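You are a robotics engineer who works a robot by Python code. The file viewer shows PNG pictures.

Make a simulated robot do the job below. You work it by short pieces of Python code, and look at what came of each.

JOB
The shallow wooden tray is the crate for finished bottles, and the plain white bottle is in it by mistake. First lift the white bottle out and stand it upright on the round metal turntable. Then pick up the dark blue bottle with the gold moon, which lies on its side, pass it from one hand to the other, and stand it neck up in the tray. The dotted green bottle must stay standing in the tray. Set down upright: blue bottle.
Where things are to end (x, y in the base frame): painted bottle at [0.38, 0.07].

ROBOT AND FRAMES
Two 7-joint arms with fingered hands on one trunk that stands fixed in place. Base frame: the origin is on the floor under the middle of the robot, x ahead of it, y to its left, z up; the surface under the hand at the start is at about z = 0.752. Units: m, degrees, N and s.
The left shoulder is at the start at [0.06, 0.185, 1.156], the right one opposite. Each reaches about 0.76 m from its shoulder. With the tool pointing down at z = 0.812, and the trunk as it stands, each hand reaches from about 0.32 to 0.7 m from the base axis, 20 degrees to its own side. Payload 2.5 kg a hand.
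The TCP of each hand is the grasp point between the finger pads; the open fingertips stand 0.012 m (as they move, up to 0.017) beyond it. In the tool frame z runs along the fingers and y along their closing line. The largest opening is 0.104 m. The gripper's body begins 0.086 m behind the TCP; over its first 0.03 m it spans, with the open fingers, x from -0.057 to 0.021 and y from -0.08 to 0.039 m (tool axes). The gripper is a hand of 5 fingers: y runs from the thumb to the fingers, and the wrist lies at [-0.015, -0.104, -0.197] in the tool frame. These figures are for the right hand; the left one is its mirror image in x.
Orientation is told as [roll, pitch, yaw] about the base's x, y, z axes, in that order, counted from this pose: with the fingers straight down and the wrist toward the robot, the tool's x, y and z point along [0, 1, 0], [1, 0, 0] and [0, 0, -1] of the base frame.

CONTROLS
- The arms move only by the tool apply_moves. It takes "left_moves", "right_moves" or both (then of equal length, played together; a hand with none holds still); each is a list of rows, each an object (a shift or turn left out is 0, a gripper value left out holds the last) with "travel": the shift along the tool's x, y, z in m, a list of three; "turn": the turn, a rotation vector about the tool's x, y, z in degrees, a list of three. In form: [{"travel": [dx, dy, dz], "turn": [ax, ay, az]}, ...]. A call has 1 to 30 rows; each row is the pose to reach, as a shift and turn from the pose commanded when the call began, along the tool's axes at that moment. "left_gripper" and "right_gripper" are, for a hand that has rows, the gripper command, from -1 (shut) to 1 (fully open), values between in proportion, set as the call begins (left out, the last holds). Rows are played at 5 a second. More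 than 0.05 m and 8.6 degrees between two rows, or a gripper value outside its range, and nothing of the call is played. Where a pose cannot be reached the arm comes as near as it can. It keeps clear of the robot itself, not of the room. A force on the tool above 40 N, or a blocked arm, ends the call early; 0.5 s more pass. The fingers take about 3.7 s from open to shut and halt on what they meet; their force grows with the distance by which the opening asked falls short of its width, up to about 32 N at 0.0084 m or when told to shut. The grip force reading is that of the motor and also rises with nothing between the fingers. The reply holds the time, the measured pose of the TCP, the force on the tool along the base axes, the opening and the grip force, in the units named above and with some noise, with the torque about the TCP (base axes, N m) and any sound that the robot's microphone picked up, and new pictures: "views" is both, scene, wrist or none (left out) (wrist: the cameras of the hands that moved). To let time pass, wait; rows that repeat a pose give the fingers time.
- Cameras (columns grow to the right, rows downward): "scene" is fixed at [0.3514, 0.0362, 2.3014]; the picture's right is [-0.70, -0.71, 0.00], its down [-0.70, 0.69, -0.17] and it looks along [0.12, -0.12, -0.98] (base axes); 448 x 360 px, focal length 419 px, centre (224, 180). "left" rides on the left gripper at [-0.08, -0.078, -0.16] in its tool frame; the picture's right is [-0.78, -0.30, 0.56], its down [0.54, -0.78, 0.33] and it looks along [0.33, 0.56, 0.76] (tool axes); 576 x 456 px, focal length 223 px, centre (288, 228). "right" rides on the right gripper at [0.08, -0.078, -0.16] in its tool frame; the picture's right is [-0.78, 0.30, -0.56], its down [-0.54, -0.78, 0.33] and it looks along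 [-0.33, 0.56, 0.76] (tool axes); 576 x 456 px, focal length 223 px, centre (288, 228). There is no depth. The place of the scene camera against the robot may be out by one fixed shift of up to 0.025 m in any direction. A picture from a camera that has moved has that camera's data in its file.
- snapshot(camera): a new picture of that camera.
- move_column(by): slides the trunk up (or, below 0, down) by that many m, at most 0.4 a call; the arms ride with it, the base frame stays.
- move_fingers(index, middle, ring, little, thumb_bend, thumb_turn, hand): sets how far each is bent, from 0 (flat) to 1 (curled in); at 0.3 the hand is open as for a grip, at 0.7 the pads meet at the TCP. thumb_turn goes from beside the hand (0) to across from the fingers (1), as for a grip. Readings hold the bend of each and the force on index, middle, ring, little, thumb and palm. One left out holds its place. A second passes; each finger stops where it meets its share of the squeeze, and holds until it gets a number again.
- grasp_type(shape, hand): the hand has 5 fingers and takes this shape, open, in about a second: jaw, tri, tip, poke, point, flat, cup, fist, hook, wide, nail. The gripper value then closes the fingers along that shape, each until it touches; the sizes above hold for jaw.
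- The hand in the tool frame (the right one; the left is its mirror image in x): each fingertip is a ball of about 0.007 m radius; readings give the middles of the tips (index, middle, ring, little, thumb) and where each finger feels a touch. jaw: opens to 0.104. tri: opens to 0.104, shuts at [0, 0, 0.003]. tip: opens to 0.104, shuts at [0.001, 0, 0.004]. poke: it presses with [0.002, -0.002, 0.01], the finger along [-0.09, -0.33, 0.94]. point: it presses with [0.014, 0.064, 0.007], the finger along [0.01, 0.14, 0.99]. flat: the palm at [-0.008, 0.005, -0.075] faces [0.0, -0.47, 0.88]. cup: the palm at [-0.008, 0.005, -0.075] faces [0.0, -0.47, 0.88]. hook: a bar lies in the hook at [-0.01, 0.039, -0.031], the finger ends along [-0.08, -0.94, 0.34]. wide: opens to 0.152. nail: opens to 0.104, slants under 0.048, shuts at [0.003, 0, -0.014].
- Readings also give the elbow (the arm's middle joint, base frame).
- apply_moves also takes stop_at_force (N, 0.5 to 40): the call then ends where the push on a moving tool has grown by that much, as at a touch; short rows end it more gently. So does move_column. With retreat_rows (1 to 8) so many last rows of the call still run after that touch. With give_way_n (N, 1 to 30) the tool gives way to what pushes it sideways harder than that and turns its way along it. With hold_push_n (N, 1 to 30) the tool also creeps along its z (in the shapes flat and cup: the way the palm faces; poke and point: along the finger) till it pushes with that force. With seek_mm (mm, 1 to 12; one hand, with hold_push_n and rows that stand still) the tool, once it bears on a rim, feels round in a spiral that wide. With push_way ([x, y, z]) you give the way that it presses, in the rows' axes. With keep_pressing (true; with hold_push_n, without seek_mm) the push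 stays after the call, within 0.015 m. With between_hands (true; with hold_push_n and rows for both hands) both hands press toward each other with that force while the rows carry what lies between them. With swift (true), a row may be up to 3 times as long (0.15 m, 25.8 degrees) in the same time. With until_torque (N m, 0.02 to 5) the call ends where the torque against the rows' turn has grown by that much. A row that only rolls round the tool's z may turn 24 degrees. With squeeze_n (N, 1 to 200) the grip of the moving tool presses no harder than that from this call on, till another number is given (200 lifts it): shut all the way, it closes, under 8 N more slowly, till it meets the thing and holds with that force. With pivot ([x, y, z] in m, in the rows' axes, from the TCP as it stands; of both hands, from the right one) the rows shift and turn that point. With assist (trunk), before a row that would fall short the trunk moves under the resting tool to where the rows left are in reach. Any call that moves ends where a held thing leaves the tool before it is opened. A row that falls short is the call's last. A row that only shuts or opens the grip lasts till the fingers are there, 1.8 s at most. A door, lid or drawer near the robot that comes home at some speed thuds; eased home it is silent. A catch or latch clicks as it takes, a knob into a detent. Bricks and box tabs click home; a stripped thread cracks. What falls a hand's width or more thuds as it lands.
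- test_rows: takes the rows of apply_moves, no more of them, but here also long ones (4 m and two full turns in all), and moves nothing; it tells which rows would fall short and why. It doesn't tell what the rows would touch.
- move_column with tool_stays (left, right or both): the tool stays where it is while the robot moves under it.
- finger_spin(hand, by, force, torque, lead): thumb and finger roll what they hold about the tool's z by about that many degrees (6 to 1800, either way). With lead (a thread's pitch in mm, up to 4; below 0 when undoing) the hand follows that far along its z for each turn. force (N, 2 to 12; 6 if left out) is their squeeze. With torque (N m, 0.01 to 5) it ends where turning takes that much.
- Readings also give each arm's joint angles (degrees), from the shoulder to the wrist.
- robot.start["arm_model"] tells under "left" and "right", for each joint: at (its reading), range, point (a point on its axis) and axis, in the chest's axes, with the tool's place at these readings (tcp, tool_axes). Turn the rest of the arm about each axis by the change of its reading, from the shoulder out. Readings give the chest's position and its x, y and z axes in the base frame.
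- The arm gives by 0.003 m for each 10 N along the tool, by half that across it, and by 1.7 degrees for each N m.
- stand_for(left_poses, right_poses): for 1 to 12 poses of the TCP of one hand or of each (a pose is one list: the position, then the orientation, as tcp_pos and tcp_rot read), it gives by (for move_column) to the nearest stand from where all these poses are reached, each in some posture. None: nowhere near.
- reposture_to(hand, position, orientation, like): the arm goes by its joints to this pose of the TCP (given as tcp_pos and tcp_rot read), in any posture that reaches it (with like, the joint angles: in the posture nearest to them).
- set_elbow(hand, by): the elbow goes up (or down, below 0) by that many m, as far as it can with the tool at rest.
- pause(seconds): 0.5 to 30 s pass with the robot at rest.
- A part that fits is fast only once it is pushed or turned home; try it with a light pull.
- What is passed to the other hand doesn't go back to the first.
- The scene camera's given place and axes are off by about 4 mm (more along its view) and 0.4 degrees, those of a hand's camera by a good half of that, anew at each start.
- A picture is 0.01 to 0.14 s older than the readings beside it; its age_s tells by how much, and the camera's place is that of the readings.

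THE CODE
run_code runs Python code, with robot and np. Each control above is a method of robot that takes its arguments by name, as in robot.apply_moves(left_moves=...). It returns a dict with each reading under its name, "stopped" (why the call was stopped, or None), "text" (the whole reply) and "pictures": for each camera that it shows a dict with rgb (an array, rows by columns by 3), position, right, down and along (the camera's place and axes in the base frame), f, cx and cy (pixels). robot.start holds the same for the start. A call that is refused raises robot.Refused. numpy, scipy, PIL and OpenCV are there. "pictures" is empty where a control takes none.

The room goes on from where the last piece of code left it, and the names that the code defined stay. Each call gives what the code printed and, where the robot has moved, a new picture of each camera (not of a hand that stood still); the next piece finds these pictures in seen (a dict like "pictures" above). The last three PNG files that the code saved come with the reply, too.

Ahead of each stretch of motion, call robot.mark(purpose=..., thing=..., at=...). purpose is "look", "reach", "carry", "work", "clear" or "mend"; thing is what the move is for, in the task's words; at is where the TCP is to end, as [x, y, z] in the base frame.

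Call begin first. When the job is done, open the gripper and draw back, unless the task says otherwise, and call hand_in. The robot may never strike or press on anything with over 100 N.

Request:
begin()

```text
The code runs in /workdir/runs/start0.
time: 0.0
left_tcp_pos: [0.4829, 0.2225, 1.1134]
left_tcp_rot: [0.0, -0.1, 0.0]
left_force: [0.2, 1.1, 0.6]
left_ft_torque: [0.0, -0.03, 0.01]
left_gripper_width: 0.104
left_finger_force: 0.1
left_shape: jaw
left_bend: [0.3, 0.3, 0.3, 0.3, 0.3, 0.97]
left_finger forces: [0.0, 0.0, 0.0, 0.1, 0.1, 0.0]
left_fingertips: [[-0.0059, 0.0573, 0.003], [0.0109, 0.0593, 0.0042], [0.0281, 0.0599, -0.0005], [0.0428, 0.0572, -0.0198], [-0.0005, -0.0589, 0.0021]]
left_joint angles: [71.2, 40.0, -26.0, 104.0, 52.9, -114.8, 32.1]
left_elbow: [0.2685, 0.3501, 1.1055]
right_tcp_pos: [0.5293, -0.1599, 1.1239]
right_tcp_rot: [0.0, -0.1, 0.1]
right_force: [0.1, -0.2, -0.7]
right_ft_torque: [0.01, 0.03, 0.01]
right_gripper_width: 0.1036
right_finger_force: 0.1
right_shape: jaw
right_bend: [0.3, 0.3, 0.3, 0.3, 0.3, 0.97]
right_finger forces: [0.0, 0.0, 0.0, 0.1, 0.1, 0.0]
right_fingertips: [[0.0059, 0.0583, 0.0031], [-0.0105, 0.0595, 0.004], [-0.0281, 0.0583, 0.0], [-0.0429, 0.0565, -0.019], [-0.0002, -0.0593, 0.0015]]
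right_joint angles: [92.5, 38.2, -58.1, 91.0, -116.6, 98.4, -136.8]
right_elbow: [0.2821, -0.3394, 1.1759]
trunk travel left (down, up): [-0.551, 0.389]
chest position: [0.0001, 0.001, 1.1556]
chest axes: [[1.0, 0.0, 0.0], [0.0, 1.0, 0.0], [0.0, 0.0, 1.0]]
at 0 s; pictures: scene, right, left
```

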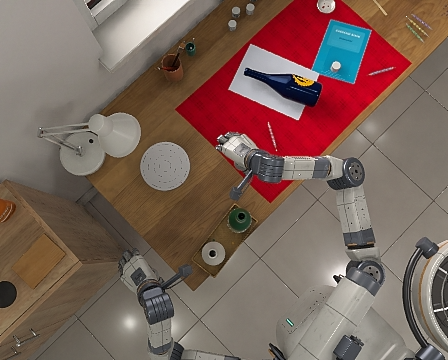

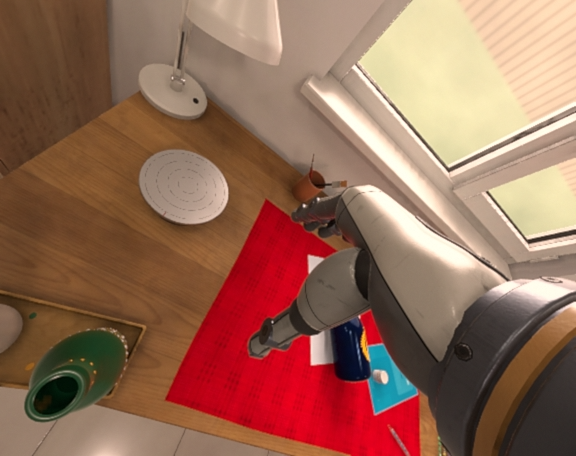

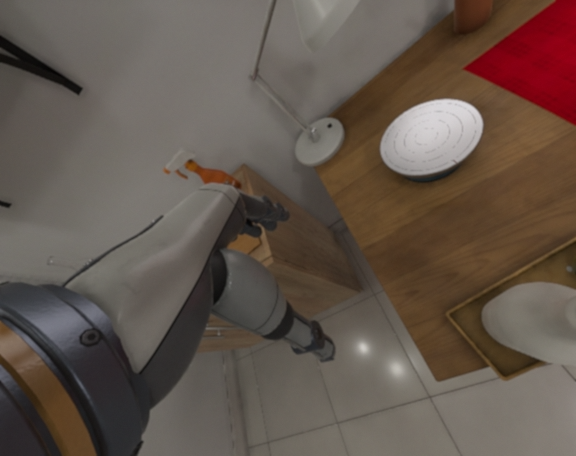

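```python
import numpy as np, json
from PIL import Image
S=robot.start
print(S.keys())
print(S['arm_model'])
for k,p in S['pictures'].items():
    print(k,{a:(b if a!='rgb' else b.shape) for a,b in p.items()})
def up(p,box,name,s=4):
    im=Image.fromarray(np.asarray(p['rgb']).astype(np.uint8))
    if box: im=im.crop(box)
    im=im.resize((im.width*s,im.height*s),Image.BICUBIC); im.save(name)
P=S['pictures']
up(P['scene'],(110,110,310,300),'a.png',5)
up(P['scene'],(200,0,420,170),'b.png',5)
up(P['right'],None,'c.png',2)
```

```text
dict_keys(['stopped', 'text', 'time', 'left_tcp_pos', 'left_tcp_rot', 'left_force', 'left_ft_torque', 'left_gripper_width', 'left_finger_force', 'left_shape', 'left_bend', 'left_finger forces', 'left_fingertips', 'left_joint angles', 'left_elbow', 'right_tcp_pos', 'right_tcp_rot', 'right_force', 'right_ft_torque', 'right_gripper_width', 'right_finger_force', 'right_shape', 'right_bend', 'right_finger forces', 'right_fingertips', 'right_joint angles', 'right_elbow', 'trunk travel left (down, up)', 'chest position', 'chest axes', 'pictures', 'arm_model'])
{'left': {'at': [71.24, 40.02, -25.95, 104.04, 52.9, -114.8, 32.05], 'range': [[-66.0, 170.0], [-23.0, 147.0], [-147.0, 147.0], [2.0, 144.0], [-164.0, 164.0], [-115.0, 115.0], [-172.0, 172.0]], 'point': [[0.06, 0.1262, 0.0], [0.06, 0.185, 0.0], [0.1187, 0.2371, -0.0199], [0.2669, 0.3519, -0.0513], [0.3139, 0.3227, 0.014], [0.3781, 0.2377, 0.1551], [0.4112, 0.2377, 0.1111]], 'axis': [[0.0, -1.0, 0.0], [0.3216, 0.0, 0.9469], [-0.7252, -0.643, 0.2463], [0.4067, -0.6886, -0.6003], [-0.3631, 0.4811, -0.7979], [-0.4233, -0.8481, -0.3187], [-0.6012, -0.0002, 0.7991]], 'slides': [False, False, False, False, False, False, False], 'tcp': [0.4824, 0.2227, -0.0422], 'tool_axes': [[-0.0009, 1.0, -0.0004],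 [1.0, 0.0009, -0.0008], [-0.0008, -0.0004, -1.0]]}, 'right': {'at': [92.48, 38.17, -58.08, 90.96, -116.59, 98.36, -136.79], 'range': [[-66.0, 170.0], [-23.0, 147.0], [-147.0, 147.0], [2.0, 144.0], [-164.0, 164.0], [-115.0, 115.0], [-172.0, 172.0]], 'point': [[0.06, -0.1262, 0.0], [0.06, -0.185, 0.0], [0.1236, -0.2351, 0.0028], [0.2821, -0.3385, 0.0202], [0.3386, -0.2943, 0.0669], [0.4248, -0.1745, 0.1641], [0.458, -0.1745, 0.1202]], 'axis': [[0.0, -1.0, 0.0], [0.0433, 0.0, -0.9991], [0.7855, -0.618, 0.0341], [-0.3632, -0.4156, 0.8339], [0.488, 0.6776, 0.5503], [-0.5472, 0.7286, -0.412], [0.6019, 0.0005, -0.7986]], 'slides': [False, False, False, False, False, False, False], 'tcp': [0.5293, -0.1594, -0.0331], 'tool_axes': [[-0.0006, 1.0, 0.0002], [1.0, 0.0006, 0.0001], [0.0001, 0.0002, -1.0]]}}
scene {'position': array([0.3514, 0.0362, 2.3014]), 'right': array([-0.6998, -0.7143,  0.    ]), 'down': array([-0.7033,  0.689 , -0.1747]), 'along': array([ 0.1248, -0.1223, -0.9846]), 'f': 418.7, 'cx': 224.0, 'cy': 180.0, 'age_s': 0.034, 'rgb': (360, 448, 3)}
right {'position': array([ 0.4513, -0.0789,  1.2839]), 'right': array([ 0.2961, -0.7755,  0.5576]), 'down': array([-0.7762, -0.5355, -0.3326]), 'along': array([ 0.5566, -0.3342, -0.7606]), 'f': 222.7, 'cx': 288.0, 'cy': 228.0, 'age_s': 0.046, 'rgb': (456, 576, 3)}
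left {'position': array([0.4045, 0.1421, 1.273 ]), 'right': array([-0.2958, -0.7766, -0.5562]), 'down': array([-0.778 ,  0.5337, -0.3316]), 'along': array([ 0.5543,  0.3347, -0.762 ]), 'f': 222.7, 'cx': 288.0, 'cy': 228.0, 'age_s': 0.043, 'rgb': (456, 576, 3)}
at 0 s; pictures: a.png, b.png, c.png
```

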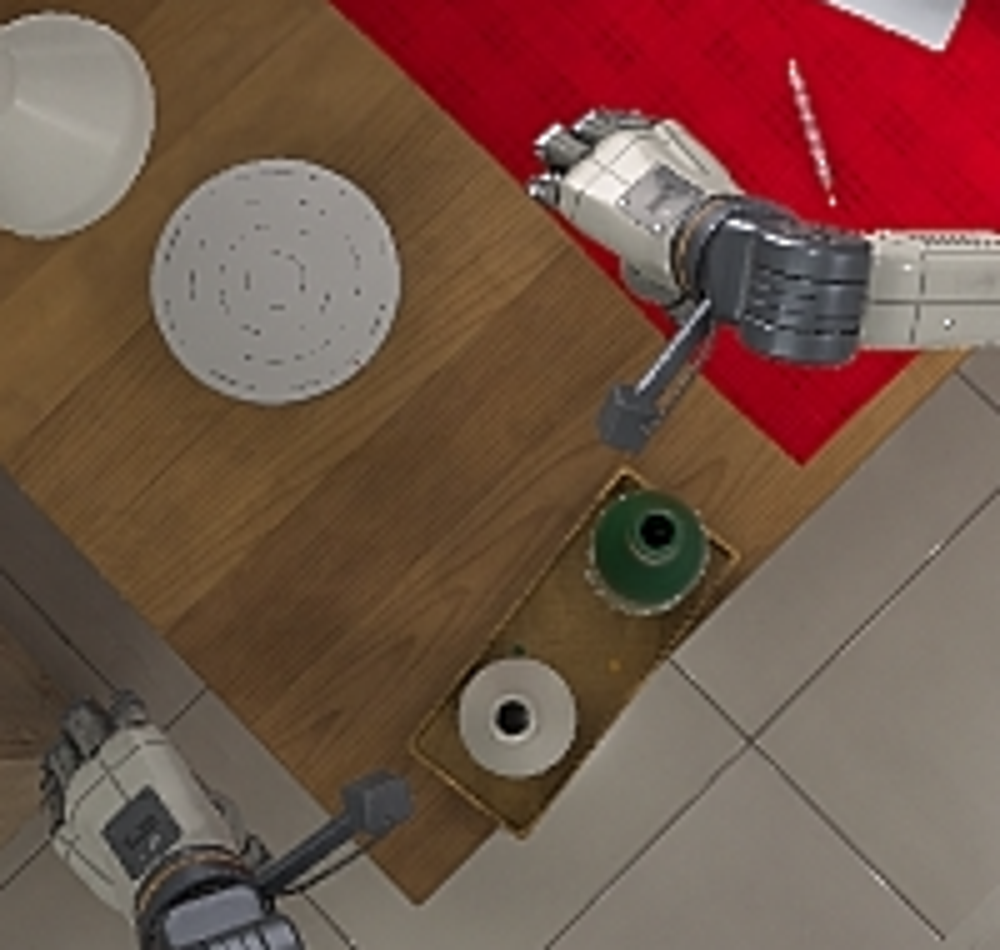

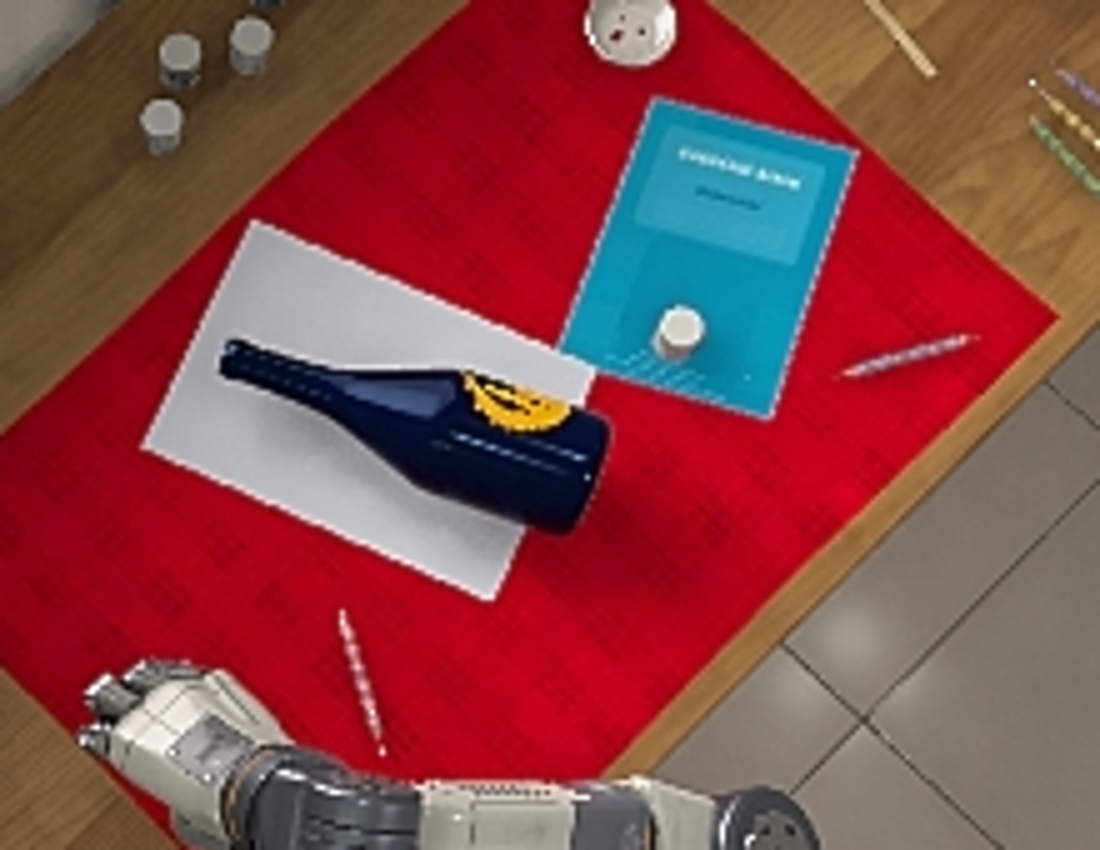

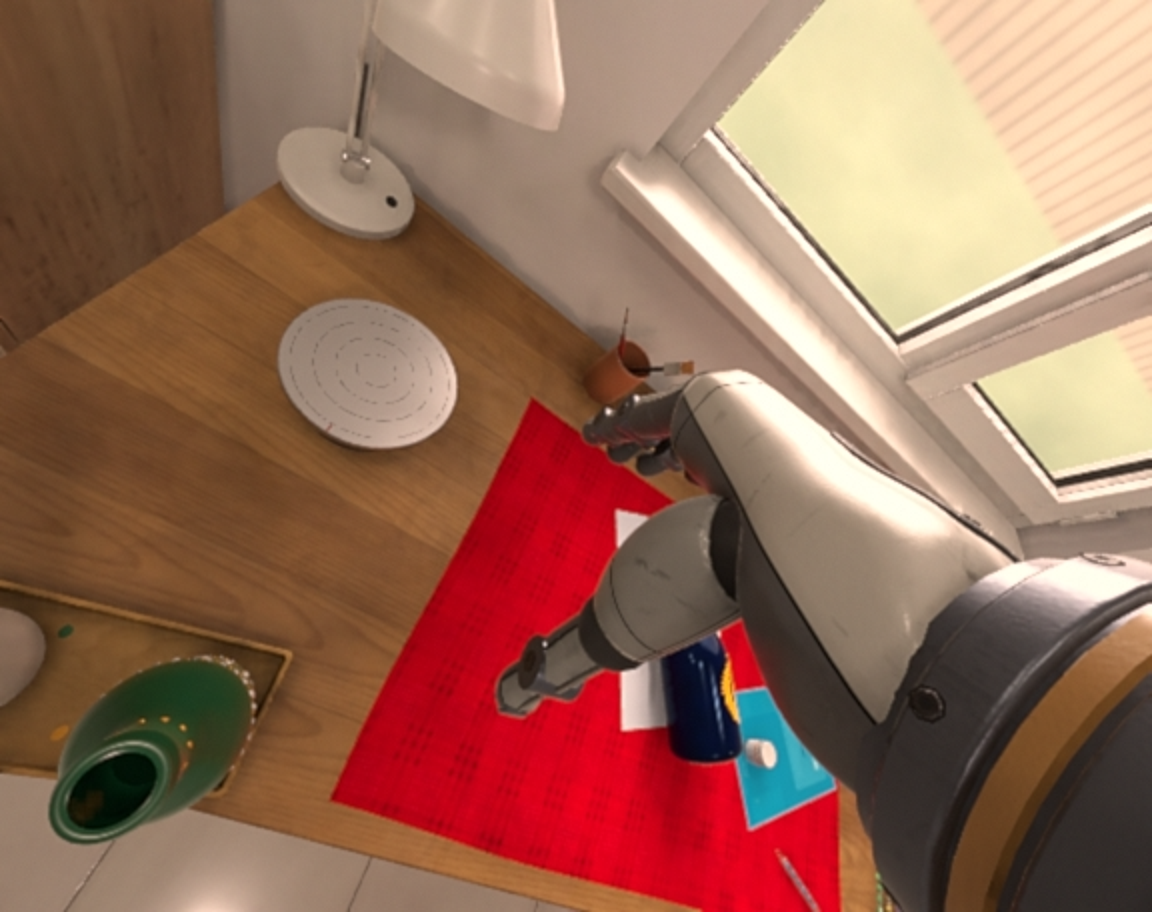

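```python
up(P['left'],(288,0,576,228),'a.png',4)
up(P['left'],(376,210,576,410),'b.png',5)
up(P['right'],(0,256,200,456),'c.png',5)
```

```text
at 0 s; pictures: a.png, b.png, c.png
```

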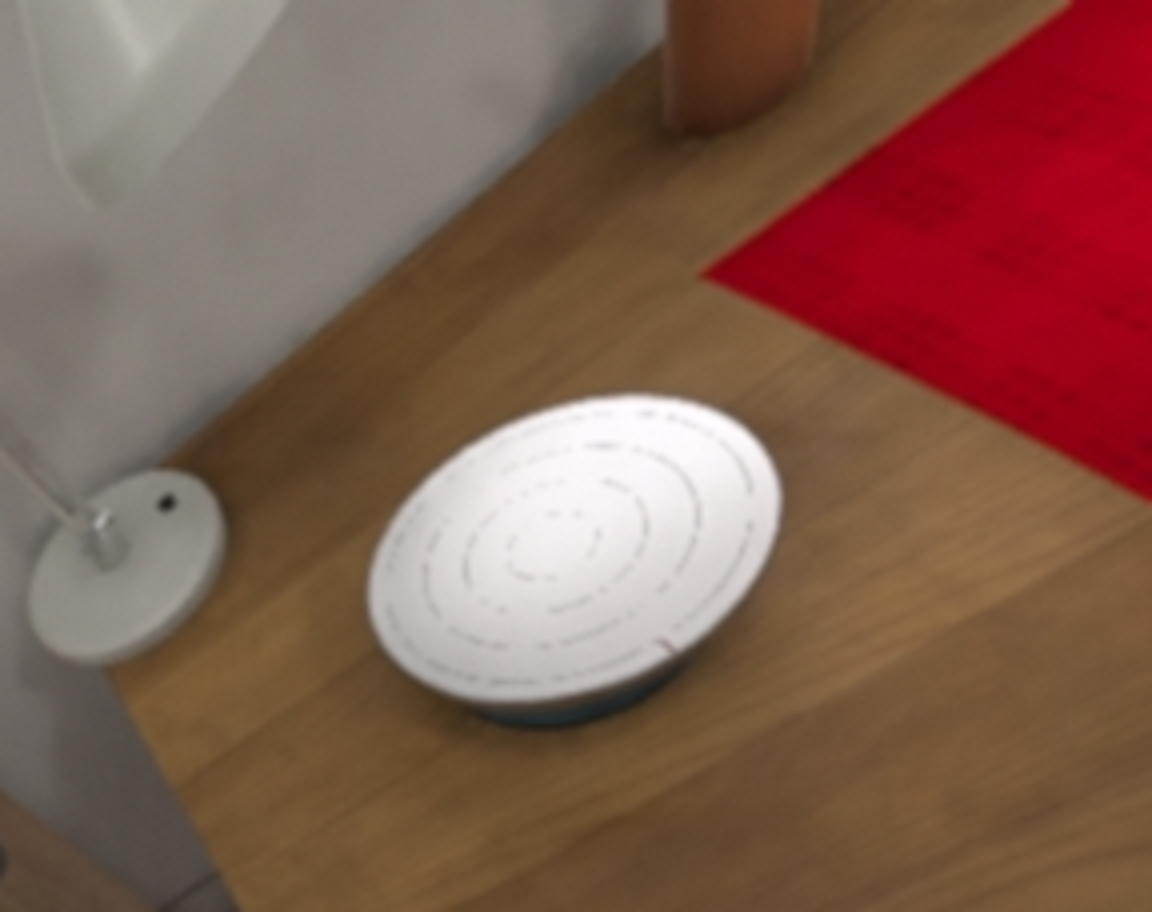

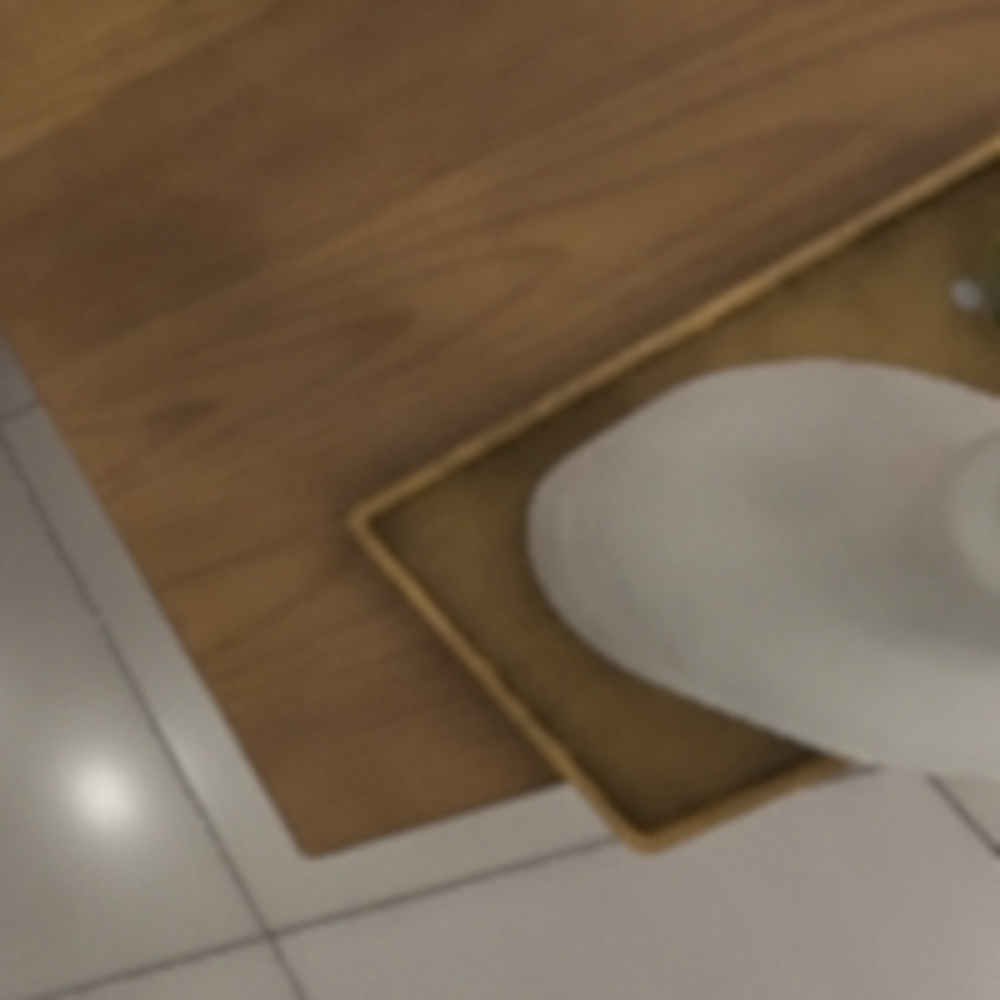

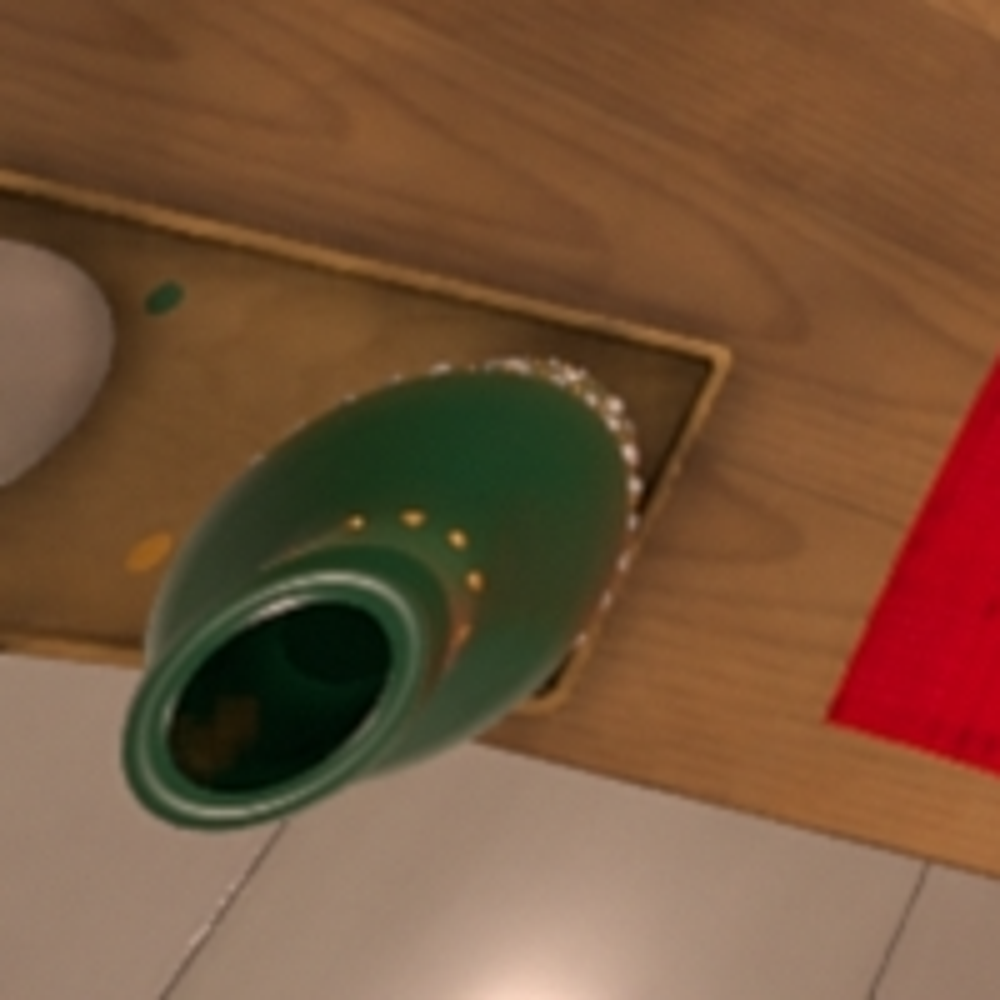

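```python
from scipy.optimize import least_squares
from scipy.spatial.transform import Rotation as Rot
def ray(c,uv):
    d=np.array(c['along'])+np.array(c['right'])*(uv[0]-c['cx'])/c['f']+np.array(c['down'])*(uv[1]-c['cy'])/c['f']
    return np.array(c['position'],float),d/np.linalg.norm(d)
def proj(c,X):
    d=np.asarray(X)-np.array(c['position']); z=d@np.array(c['along'])
    return np.stack([c['cx']+c['f']*(d@np.array(c['right']))/z,c['cy']+c['f']*(d@np.array(c['down']))/z],-1)
def onz(c,uv,z):
    o,d=ray(c,uv); return o+d*(z-o[2])/d[2]
def tri(obs):
    A=np.zeros((3,3));b=np.zeros(3)
    for c,uv in obs:
        o,d=ray(c,uv);M=np.eye(3)-np.outer(d,d);A+=M;b+=M@o
    return np.linalg.solve(A,b)
pts={
'matFL':dict(scene=(175.5,109.5),right=(266.5,199),left=(462.5,68.75)),
'matNL':dict(scene=(270.6,203.2),right=(165.2,400)),
'tt':dict(scene=(165.2,166.2),right=(189,184.5),left=(426.25,136.25)),
'tabNL':dict(scene=(193.4,291.2),left=(437.6,381.6)),
'trFL':dict(scene=(192.4,259),left=(446.4,314)),
'trNL':dict(scene=(214.4,277.6),left=(505.6,380.4)),
'trFR':dict(scene=(235,203.4),right=(145.6,326)),
'trNR':dict(scene=(258,221.2),right=(110.4,397.6)),
'sw':dict(right=(195.5,100.5),left=(329.75,125.5)),
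'pap1':dict(scene=(298.6,120.2),right=(311,365)),
'pap2':dict(scene=(228.2,89.2),right=(308,255)),
'book':dict(scene=(354.4,83.8),right=(375.5,414)),
'gdot':dict(scene=(110+518/5,110+650/5),right=(164/5,256+298/5)),
'ydot':dict(scene=(110+614/5,110+665/5),right=(150/5,256+552/5)),
'gtop':dict(scene=(110+657/5,110+530/5),right=(280/5,256+696/5)),
}
names=list(pts)
def adj(c,v):
    R=Rot.from_rotvec(v[3:6]).as_matrix(); c=dict(c)
    c['position']=np.array(c['position'])+v[:3]
    for k in('right','down','along'): c[k]=R@np.array(c[k])
    return c
X0=np.array([tri([(P[c],uv) for c,uv in pts[n].items()]) for n in names])
flat={'matFL':.753,'matNL':.753,'tabNL':.752,'pap1':.754,'pap2':.754}
def res(v):
    C={k:adj(P[k],v[6*i:6*i+6]) for i,k in enumerate(['scene','right','left'])}
    X=v[18:].reshape(-1,3); r=[]
    for n,x in zip(names,X):
        for c,uv in pts[n].items(): r+=list((proj(C[c],x)-uv)/0.5)
        if n in flat: r.append((x[2]-flat[n])/0.003)
    r+=list(v[:3]/0.015)+list(v[3:6]/np.radians(.4))
    for i in(1,2): r+=list(v[6*i:6*i+3]/0.002)+list(v[6*i+3:6*i+6]/np.radians(.25))
    return np.array(r)
sol=least_squares(res,np.r_[np.zeros(18),X0.ravel()])
v=sol.x; np.set_printoptions(precision=4,suppress=True,linewidth=150)
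print(sol.cost); print(v[:18].reshape(3,6))
for n,x,x0 in zip(names,v[18:].reshape(-1,3),X0): print(n,x,x0)
C0={k:adj(P[k],v[6*i:6*i+6]) for i,k in enumerate(['scene','right','left'])}
scene_adj=v[:6].copy()
```

```text
6.606645596491018
[[ 0.0035  0.0095 -0.001  -0.0006 -0.0003 -0.0024]
 [-0.0018 -0.0014 -0.0003 -0.0021  0.0018  0.0037]
 [ 0.0018  0.0013 -0.0001  0.0028 -0.0016 -0.0004]]
matFL [ 0.8808 -0.2093  0.7539] [ 0.8771 -0.211   0.7581]
matNL [ 0.3664 -0.21    0.7533] [ 0.3625 -0.2232  0.7025]
tt [ 0.7262 -0.0246  0.8263] [ 0.7217 -0.0267  0.8333]
tabNL [0.3383 0.214  0.7524] [0.3357 0.2079 0.7576]
trFL [0.4256 0.14   0.7259] [0.4252 0.1365 0.6431]
trNL [0.3214 0.1259 0.7809] [0.3155 0.1204 0.7561]
trFR [ 0.4587 -0.1114  0.7768] [ 0.4558 -0.1108  0.8262]
trNR [ 0.3532 -0.1256  0.77  ] [ 0.3505 -0.1313  0.7472]
sw [0.9987 0.1052 0.7801] [0.995  0.1036 0.7843]
pap1 [ 0.5147 -0.5163  0.7538] [ 0.5174 -0.5343  0.7281]
pap2 [ 0.7956 -0.4118  0.7534] [ 0.7987 -0.4185  0.7458]
book [ 0.4663 -0.7758  0.761 ] [ 0.4659 -0.793   0.745 ]
gdot [0.4181 0.0357 0.7615] [0.4182 0.0296 0.7917]
ydot [ 0.3612 -0.0068  0.7614] [ 0.3623 -0.0103  0.7761]
gtop [ 0.3995 -0.0705  1.0485] [ 0.3988 -0.0741  1.0498]
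at 0 s; pictures: none, as the robot has not moved
```

```python
import cv2
SC=C0['scene']
# average several scene snapshots
ims=[]
for i in range(6):
    r=robot.snapshot(camera='scene'); ims.append(np.asarray(r['pictures']['scene']['rgb']).astype(float))
print(r['time'] if 'time' in r else r.keys())
avg=np.mean(ims,0); SC['rgb']=avg
up(SC,(235,55,335,120),'a.png',10)
up(SC,(185,195,265,285),'b.png',10)
for z in (0.76,0.88,0.95,1.05): print(z,onz(SC,(212.6,253.4),z),onz(SC,(213.4,253.4),z))
for n in('trFL','trNL','trFR','trNR'): print(n,[onz(C0[c],uv,0.777) for c,uv in pts[n].items()])
```

```text
dict_keys(['stopped', 'text', 'taken', 'pictures'])
0.76 [0.3866 0.0719 0.76  ] [0.3846 0.0699 0.76  ]
0.88 [0.3841 0.0699 0.88  ] [0.3823 0.068  0.88  ]
0.95 [0.3827 0.0687 0.95  ] [0.3809 0.0669 0.95  ]
1.05 [0.3806 0.067  1.05  ] [0.379  0.0653 1.05  ]
trFL [array([0.4228, 0.1369, 0.777 ]), array([0.4239, 0.1403, 0.777 ])]
trNL [array([0.3212, 0.1261, 0.777 ]), array([0.3207, 0.1257, 0.777 ])]
trFR [array([ 0.4578, -0.1126,  0.777 ]), array([ 0.459, -0.111,  0.777])]
trNR [array([ 0.3531, -0.1263,  0.777 ]), array([ 0.3546, -0.1247,  0.777 ])]
at 0 s; pictures: a.png, b.png
```

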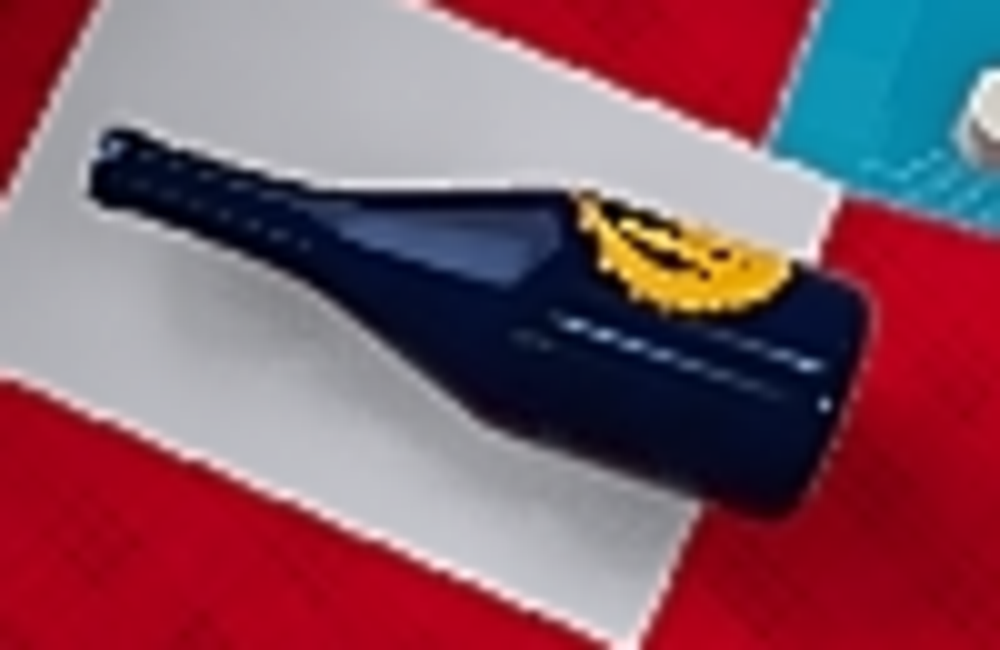

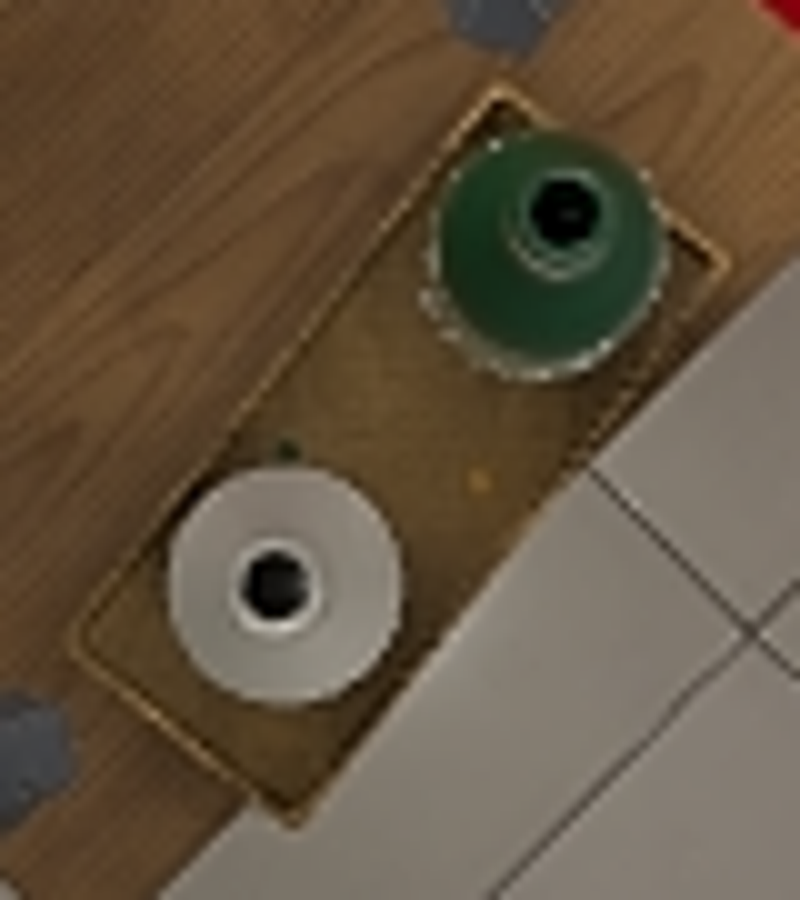

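```python
def b2s(u,v): return (235+u/10,55+v/10)
zc=0.794
top=[(112,128),(140,133),(230,168),(300,186),(400,192),(500,191),(560,188),(810,258),(860,285)]
bot=[(92,200),(130,210),(215,240),(290,275),(360,325),(430,385),(485,425),(690,497),(765,518)]
ends=[(92,160),(842,410)]
T=np.array([onz(SC,b2s(*p),zc) for p in top]);B=np.array([onz(SC,b2s(*p),zc) for p in bot]);E=np.array([onz(SC,b2s(*p),zc) for p in ends])
print(T,B,E)
# tangent-ray distance to axis
def rd(c,uv,p0,a):
    o,d=ray(c,uv); n=np.cross(d,a); n/=np.linalg.norm(n); r=(o-p0)@n
    t=np.linalg.lstsq(np.c_[d,-a],p0-o,rcond=None)[0]
    return t[1],r
def f(v):
    p0=np.array([v[0],v[1],0.754+v[3]]);a=np.array([np.cos(v[2]),np.sin(v[2]),0]); r=[]
    for L in (top,bot):
        for p in L[6:8]: r.append(abs(rd(SC,b2s(*p),p0,a)[1])-v[3])
    for i in range(4): r.append(rd(SC,b2s(*top[i]),p0,a)[1]+rd(SC,b2s(*bot[i]),p0,a)[1])
    r.append((rd(SC,b2s(868,300),p0,a)[0]+rd(SC,b2s(790,515),p0,a)[0])/2)
    return np.array(r)*1000
s=least_squares(f,[0.5,-0.6,1.0,0.04]);print(s.x,s.fun,np.degrees(s.x[2]))
bp0=np.array([s.x[0],s.x[1],0.754+s.x[3]]);ba=np.array([np.cos(s.x[2]),np.sin(s.x[2]),0])
for p in top+bot+ends: print(p,np.round(rd(SC,b2s(*p),bp0,ba),4))
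```

```text
[[ 0.7977 -0.5103  0.794 ]
 [ 0.7887 -0.5165  0.794 ]
 [ 0.7545 -0.5309  0.794 ]
 [ 0.7305 -0.5448  0.794 ]
 [ 0.702  -0.5703  0.794 ]
 [ 0.6754 -0.5979  0.794 ]
 [ 0.6602 -0.6151  0.794 ]
 [ 0.5735 -0.6626  0.794 ]
 [ 0.5527 -0.6682  0.794 ]] [[ 0.7824 -0.484   0.794 ]
 [ 0.7693 -0.4915  0.794 ]
 [ 0.7379 -0.506   0.794 ]
 [ 0.7079 -0.5163  0.794 ]
 [ 0.6751 -0.5209  0.794 ]
 [ 0.6397 -0.5226  0.794 ]
 [ 0.6139 -0.526   0.794 ]
 [ 0.5397 -0.5606  0.794 ]
 [ 0.5142 -0.5747  0.794 ]] [[ 0.7939 -0.4956  0.794 ]
 [ 0.5232 -0.6267  0.794 ]]
[ 0.5265 -0.6207  0.4484  0.0469] [-2.2959  2.3357 -0.4923  0.4409 -0.4482  2.0655 -0.0799 -1.5805  0.    ] 25.69234517203161
(112, 128) [0.2909 0.0135]
(140, 133) [0.2802 0.0151]
(230, 168) [0.2434 0.0134]
(300, 186) [0.216  0.0153]
(400, 192) [0.1794 0.0249]
(500, 191) [0.1439 0.0367]
(560, 188) [0.123  0.0446]
(810, 258) [0.0263 0.0493]
(860, 285) [0.0053 0.0458]
(92, 200) [ 0.2897 -0.014 ]
(130, 210) [ 0.2746 -0.013 ]
(215, 240) [ 0.2401 -0.0135]
(290, 275) [ 0.2087 -0.0169]
(360, 325) [ 0.1773 -0.0261]
(430, 385) [ 0.1445 -0.0389]
(485, 425) [ 0.1197 -0.0465]
(690, 497) [ 0.0372 -0.0474]
(765, 518) [ 0.0079 -0.0459]
(92, 160) [0.2944 0.    ]
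(842, 410) [-0.005   0.0008]
at 0 s; pictures: none, as the robot has not moved
```

```python
def avgsnap(cam,n=5):
    ims=[]
    for i in range(n):
        p=robot.snapshot(camera=cam)['pictures'][cam]; ims.append(np.asarray(p['rgb']).astype(float))
    p=dict(p); p['rgb']=np.mean(ims,0); return p
RC=dict(C0['right']);RC['rgb']=avgsnap('right')['rgb']
LC=dict(C0['left']);LC['rgb']=avgsnap('left')['rgb']
up(RC,(300,300,400,400),'a.png',10)
im=Image.fromarray(SC['rgb'].astype(np.uint8)).crop((275,65,335,115)).resize((1200,1000),Image.NEAREST);im.save('b.png')
up(SC,(20,90,200,220),'c.png',6)
```

```text
at 0 s; pictures: a.png, b.png, c.png
```

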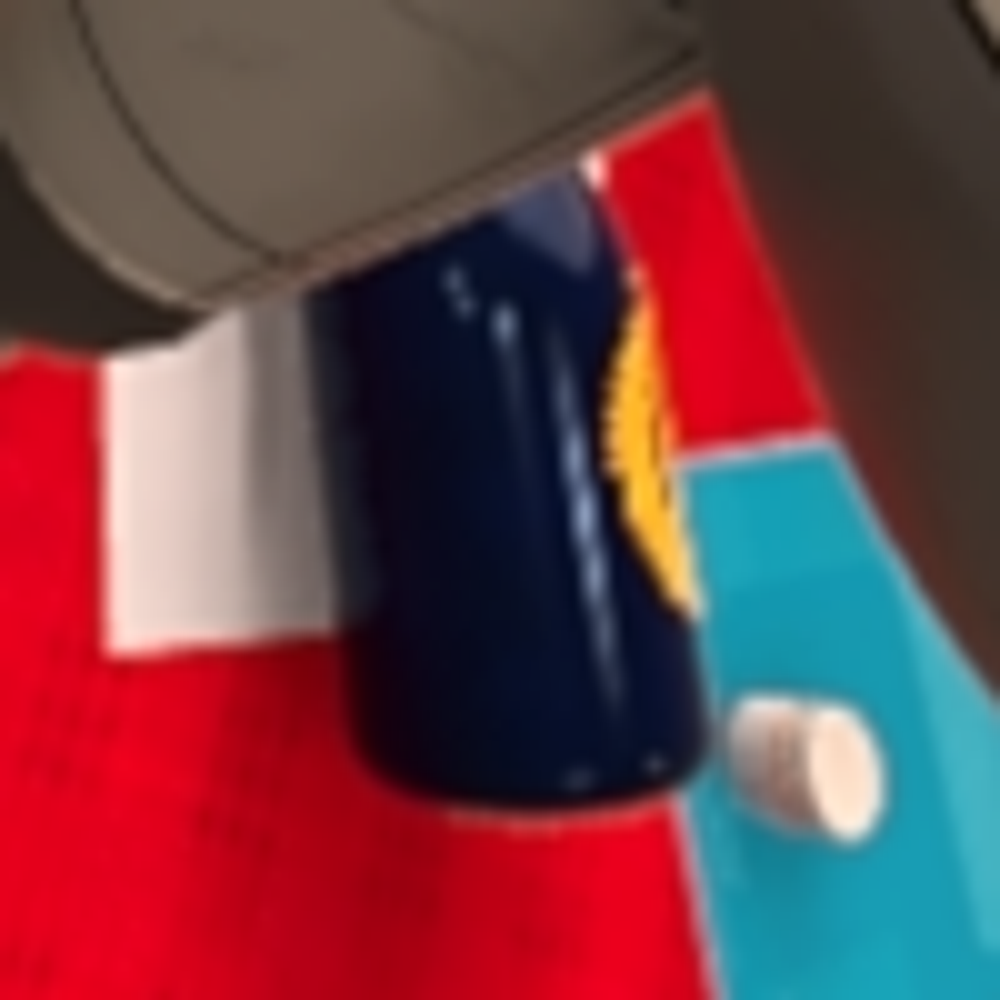

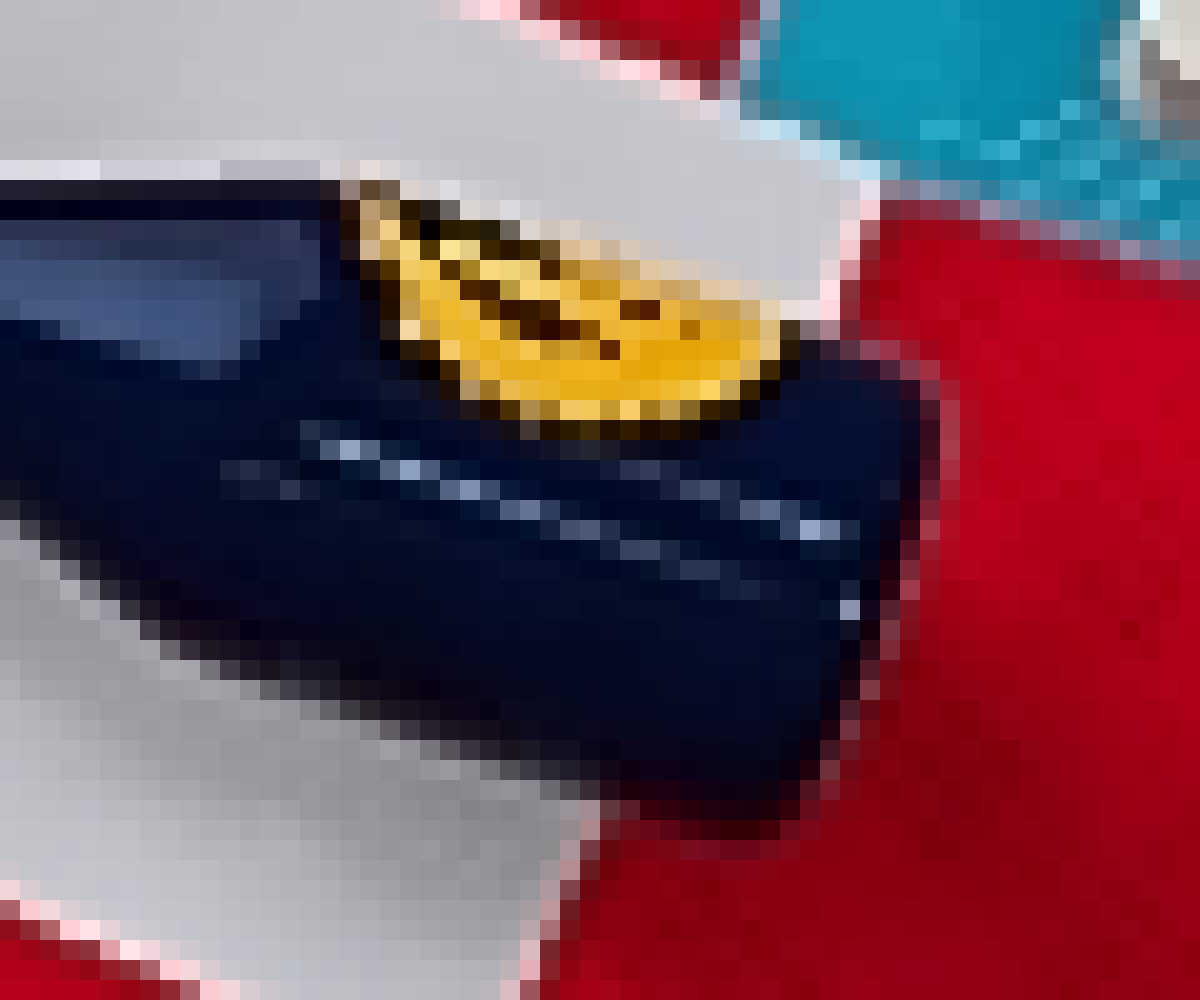

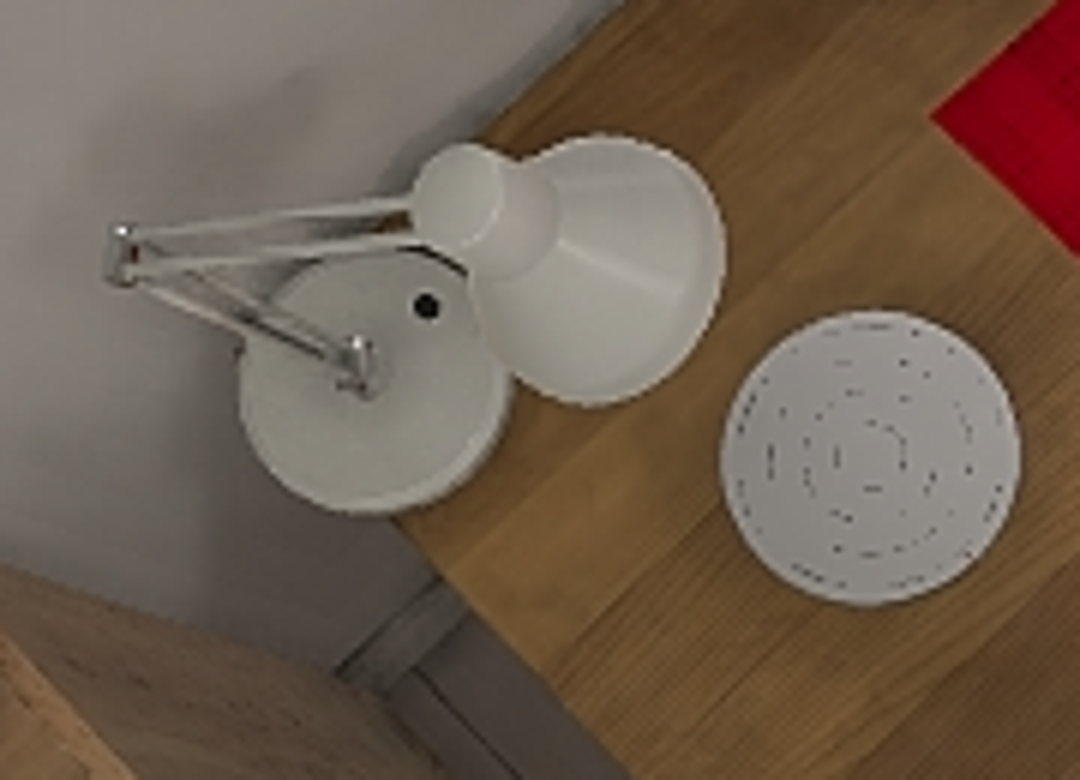

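```python
def n2s(u,v): return (275+u/20,65+v/20)
def r2(u,v): return (300+u/10,300+v/10)
body=[(SC,n2s(*p)) for p in[(440,203),(540,238),(800,325),(880,355),(200,668),(320,705),(460,752),(580,795),(690,832)]]+[(RC,r2(*p)) for p in[(303,320),(322,480),(338,620),(350,720),(640,280),(678,460),(708,660)]]
def f(v):
    p0=np.array([v[0],v[1],v[4]]);a=np.array([np.cos(v[2]),np.sin(v[2]),0]); r=[]
    for c,uv in body: r.append(abs(rd(c,uv,p0,a)[1])-v[3])
    for i in (0,2): r.append(rd(SC,b2s(*top[i]),p0,a)[1]+rd(SC,b2s(*bot[i]),p0,a)[1])
    r.append((rd(SC,b2s(868,300),p0,a)[0]+rd(SC,b2s(790,515),p0,a)[0])/2)
    r.append((v[4]-v[3]-0.754)*.3)
    return np.array(r)*1000
s=least_squares(f,[0.5,-0.6,0.45,0.04,0.8]);print(s.x,s.fun,np.degrees(s.x[2]))
bp0=np.array([s.x[0],s.x[1],s.x[4]]);ba=np.array([np.cos(s.x[2]),np.sin(s.x[2]),0])
for p in top+bot+ends: print(p,np.round(rd(SC,b2s(*p),bp0,ba),4))
print('white')
def l2(u,v): return (376+u/5,210+v/5)
for p in [(545,475),(600,430),(700,378),(820,358),(920,372),(995,400),(570,630),(640,680),(740,720),(850,760),(980,778)]:
    print(p,np.round(rd(LC,l2(*p),np.array([.381,.067,0]),np.array([0,0,1.])),4))
print('green')
for p in [(145,660),(175,570),(250,465),(380,385),(380,778),(480,735),(580,640),(630,540),(125,720),(280,820)]:
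    print(p,np.round(rd(RC,(p[0]/5,256+p[1]/5),np.array([.3995,-.0705,0]),np.array([0,0,1.])),4))
# lamp shade
for z in(1.1,1.15,1.2,1.25): 
    X=onz(SC,(20+600/6,90+270/6),z); print(z,X,proj(RC,X),proj(LC,X),onz(SC,(20+700/6,90+350/6),z))
```

```text
[ 0.5256 -0.6174  0.4474  0.0469  0.8074] [ 0.0566 -0.1932 -0.1626 -0.7011  0.4324 -0.2193 -0.308   0.0903  0.033  -0.2687 -0.2121  0.0017 -0.0006 -0.61    1.2692  0.212  -0.2178  0.2371
  0.      1.9339] 25.634940740413164
(112, 128) [0.2897 0.0136]
(140, 133) [0.279  0.0151]
(230, 168) [0.2424 0.0135]
(300, 186) [0.2151 0.0154]
(400, 192) [0.1786 0.025 ]
(500, 191) [0.1433 0.0368]
(560, 188) [0.1225 0.0447]
(810, 258) [0.0262 0.0494]
(860, 285) [0.0053 0.0459]
(92, 200) [ 0.2884 -0.0138]
(130, 210) [ 0.2734 -0.0128]
(215, 240) [ 0.2391 -0.0133]
(290, 275) [ 0.2078 -0.0166]
(360, 325) [ 0.1765 -0.0258]
(430, 385) [ 0.1439 -0.0385]
(485, 425) [ 0.1191 -0.046 ]
(690, 497) [ 0.037  -0.0468]
(765, 518) [ 0.0078 -0.0453]
(92, 160) [0.2931 0.0001]
(842, 410) [-0.0049  0.0012]
white
(545, 475) [ 0.6831 -0.0368]
(600, 430) [ 0.8463 -0.0391]
(700, 378) [ 0.9599 -0.0373]
(820, 358) [ 1.0092 -0.0316]
(920, 372) [ 1.0269 -0.025 ]
(995, 400) [ 1.0342 -0.0191]
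(570, 630) [0.5046 0.0294]
(640, 680) [0.7367 0.0389]
(740, 720) [0.8686 0.0389]
(850, 760) [0.9471 0.0382]
(980, 778) [0.9947 0.0338]
green
(145, 660) [1.0777 0.014 ]
(175, 570) [1.0671 0.0213]
(250, 465) [1.0511 0.03  ]
(380, 385) [0.9938 0.0368]
(380, 778) [ 1.0786 -0.0155]
(480, 735) [ 1.074  -0.0234]
(580, 640) [ 1.054  -0.0319]
(630, 540) [ 1.0054 -0.0377]
(125, 720) [1.0883 0.0099]
(280, 820) [ 1.0913 -0.009 ]
1.1 [0.8203 0.0204 1.1   ] [238.6808  27.6845] [336.5009  -1.7688] [0.7555 0.0126 1.1   ]
1.15 [0.8009 0.0214 1.15  ] [247.4862 -11.4741] [326.264  -43.4849] [0.7388 0.014  1.15  ]
1.2 [0.7816 0.0225 1.2   ] [260.3378 -68.6267] [ 311.5868 -103.2951] [0.7222 0.0154 1.2   ]
1.25 [0.7622 0.0235 1.25  ] [ 280.8565 -159.8757] [ 288.7805 -196.2319] [0.7055 0.0168 1.25  ]
at 0 s; pictures: none, as the robot has not moved
```

```python
up(RC,(120,0,320,140),'a.png',6)
up(LC,(150,130,390,370),'b.png',4)
up(SC,(0,170,180,360),'c.png',5)
```

```text
at 0 s; pictures: a.png, b.png, c.png
```

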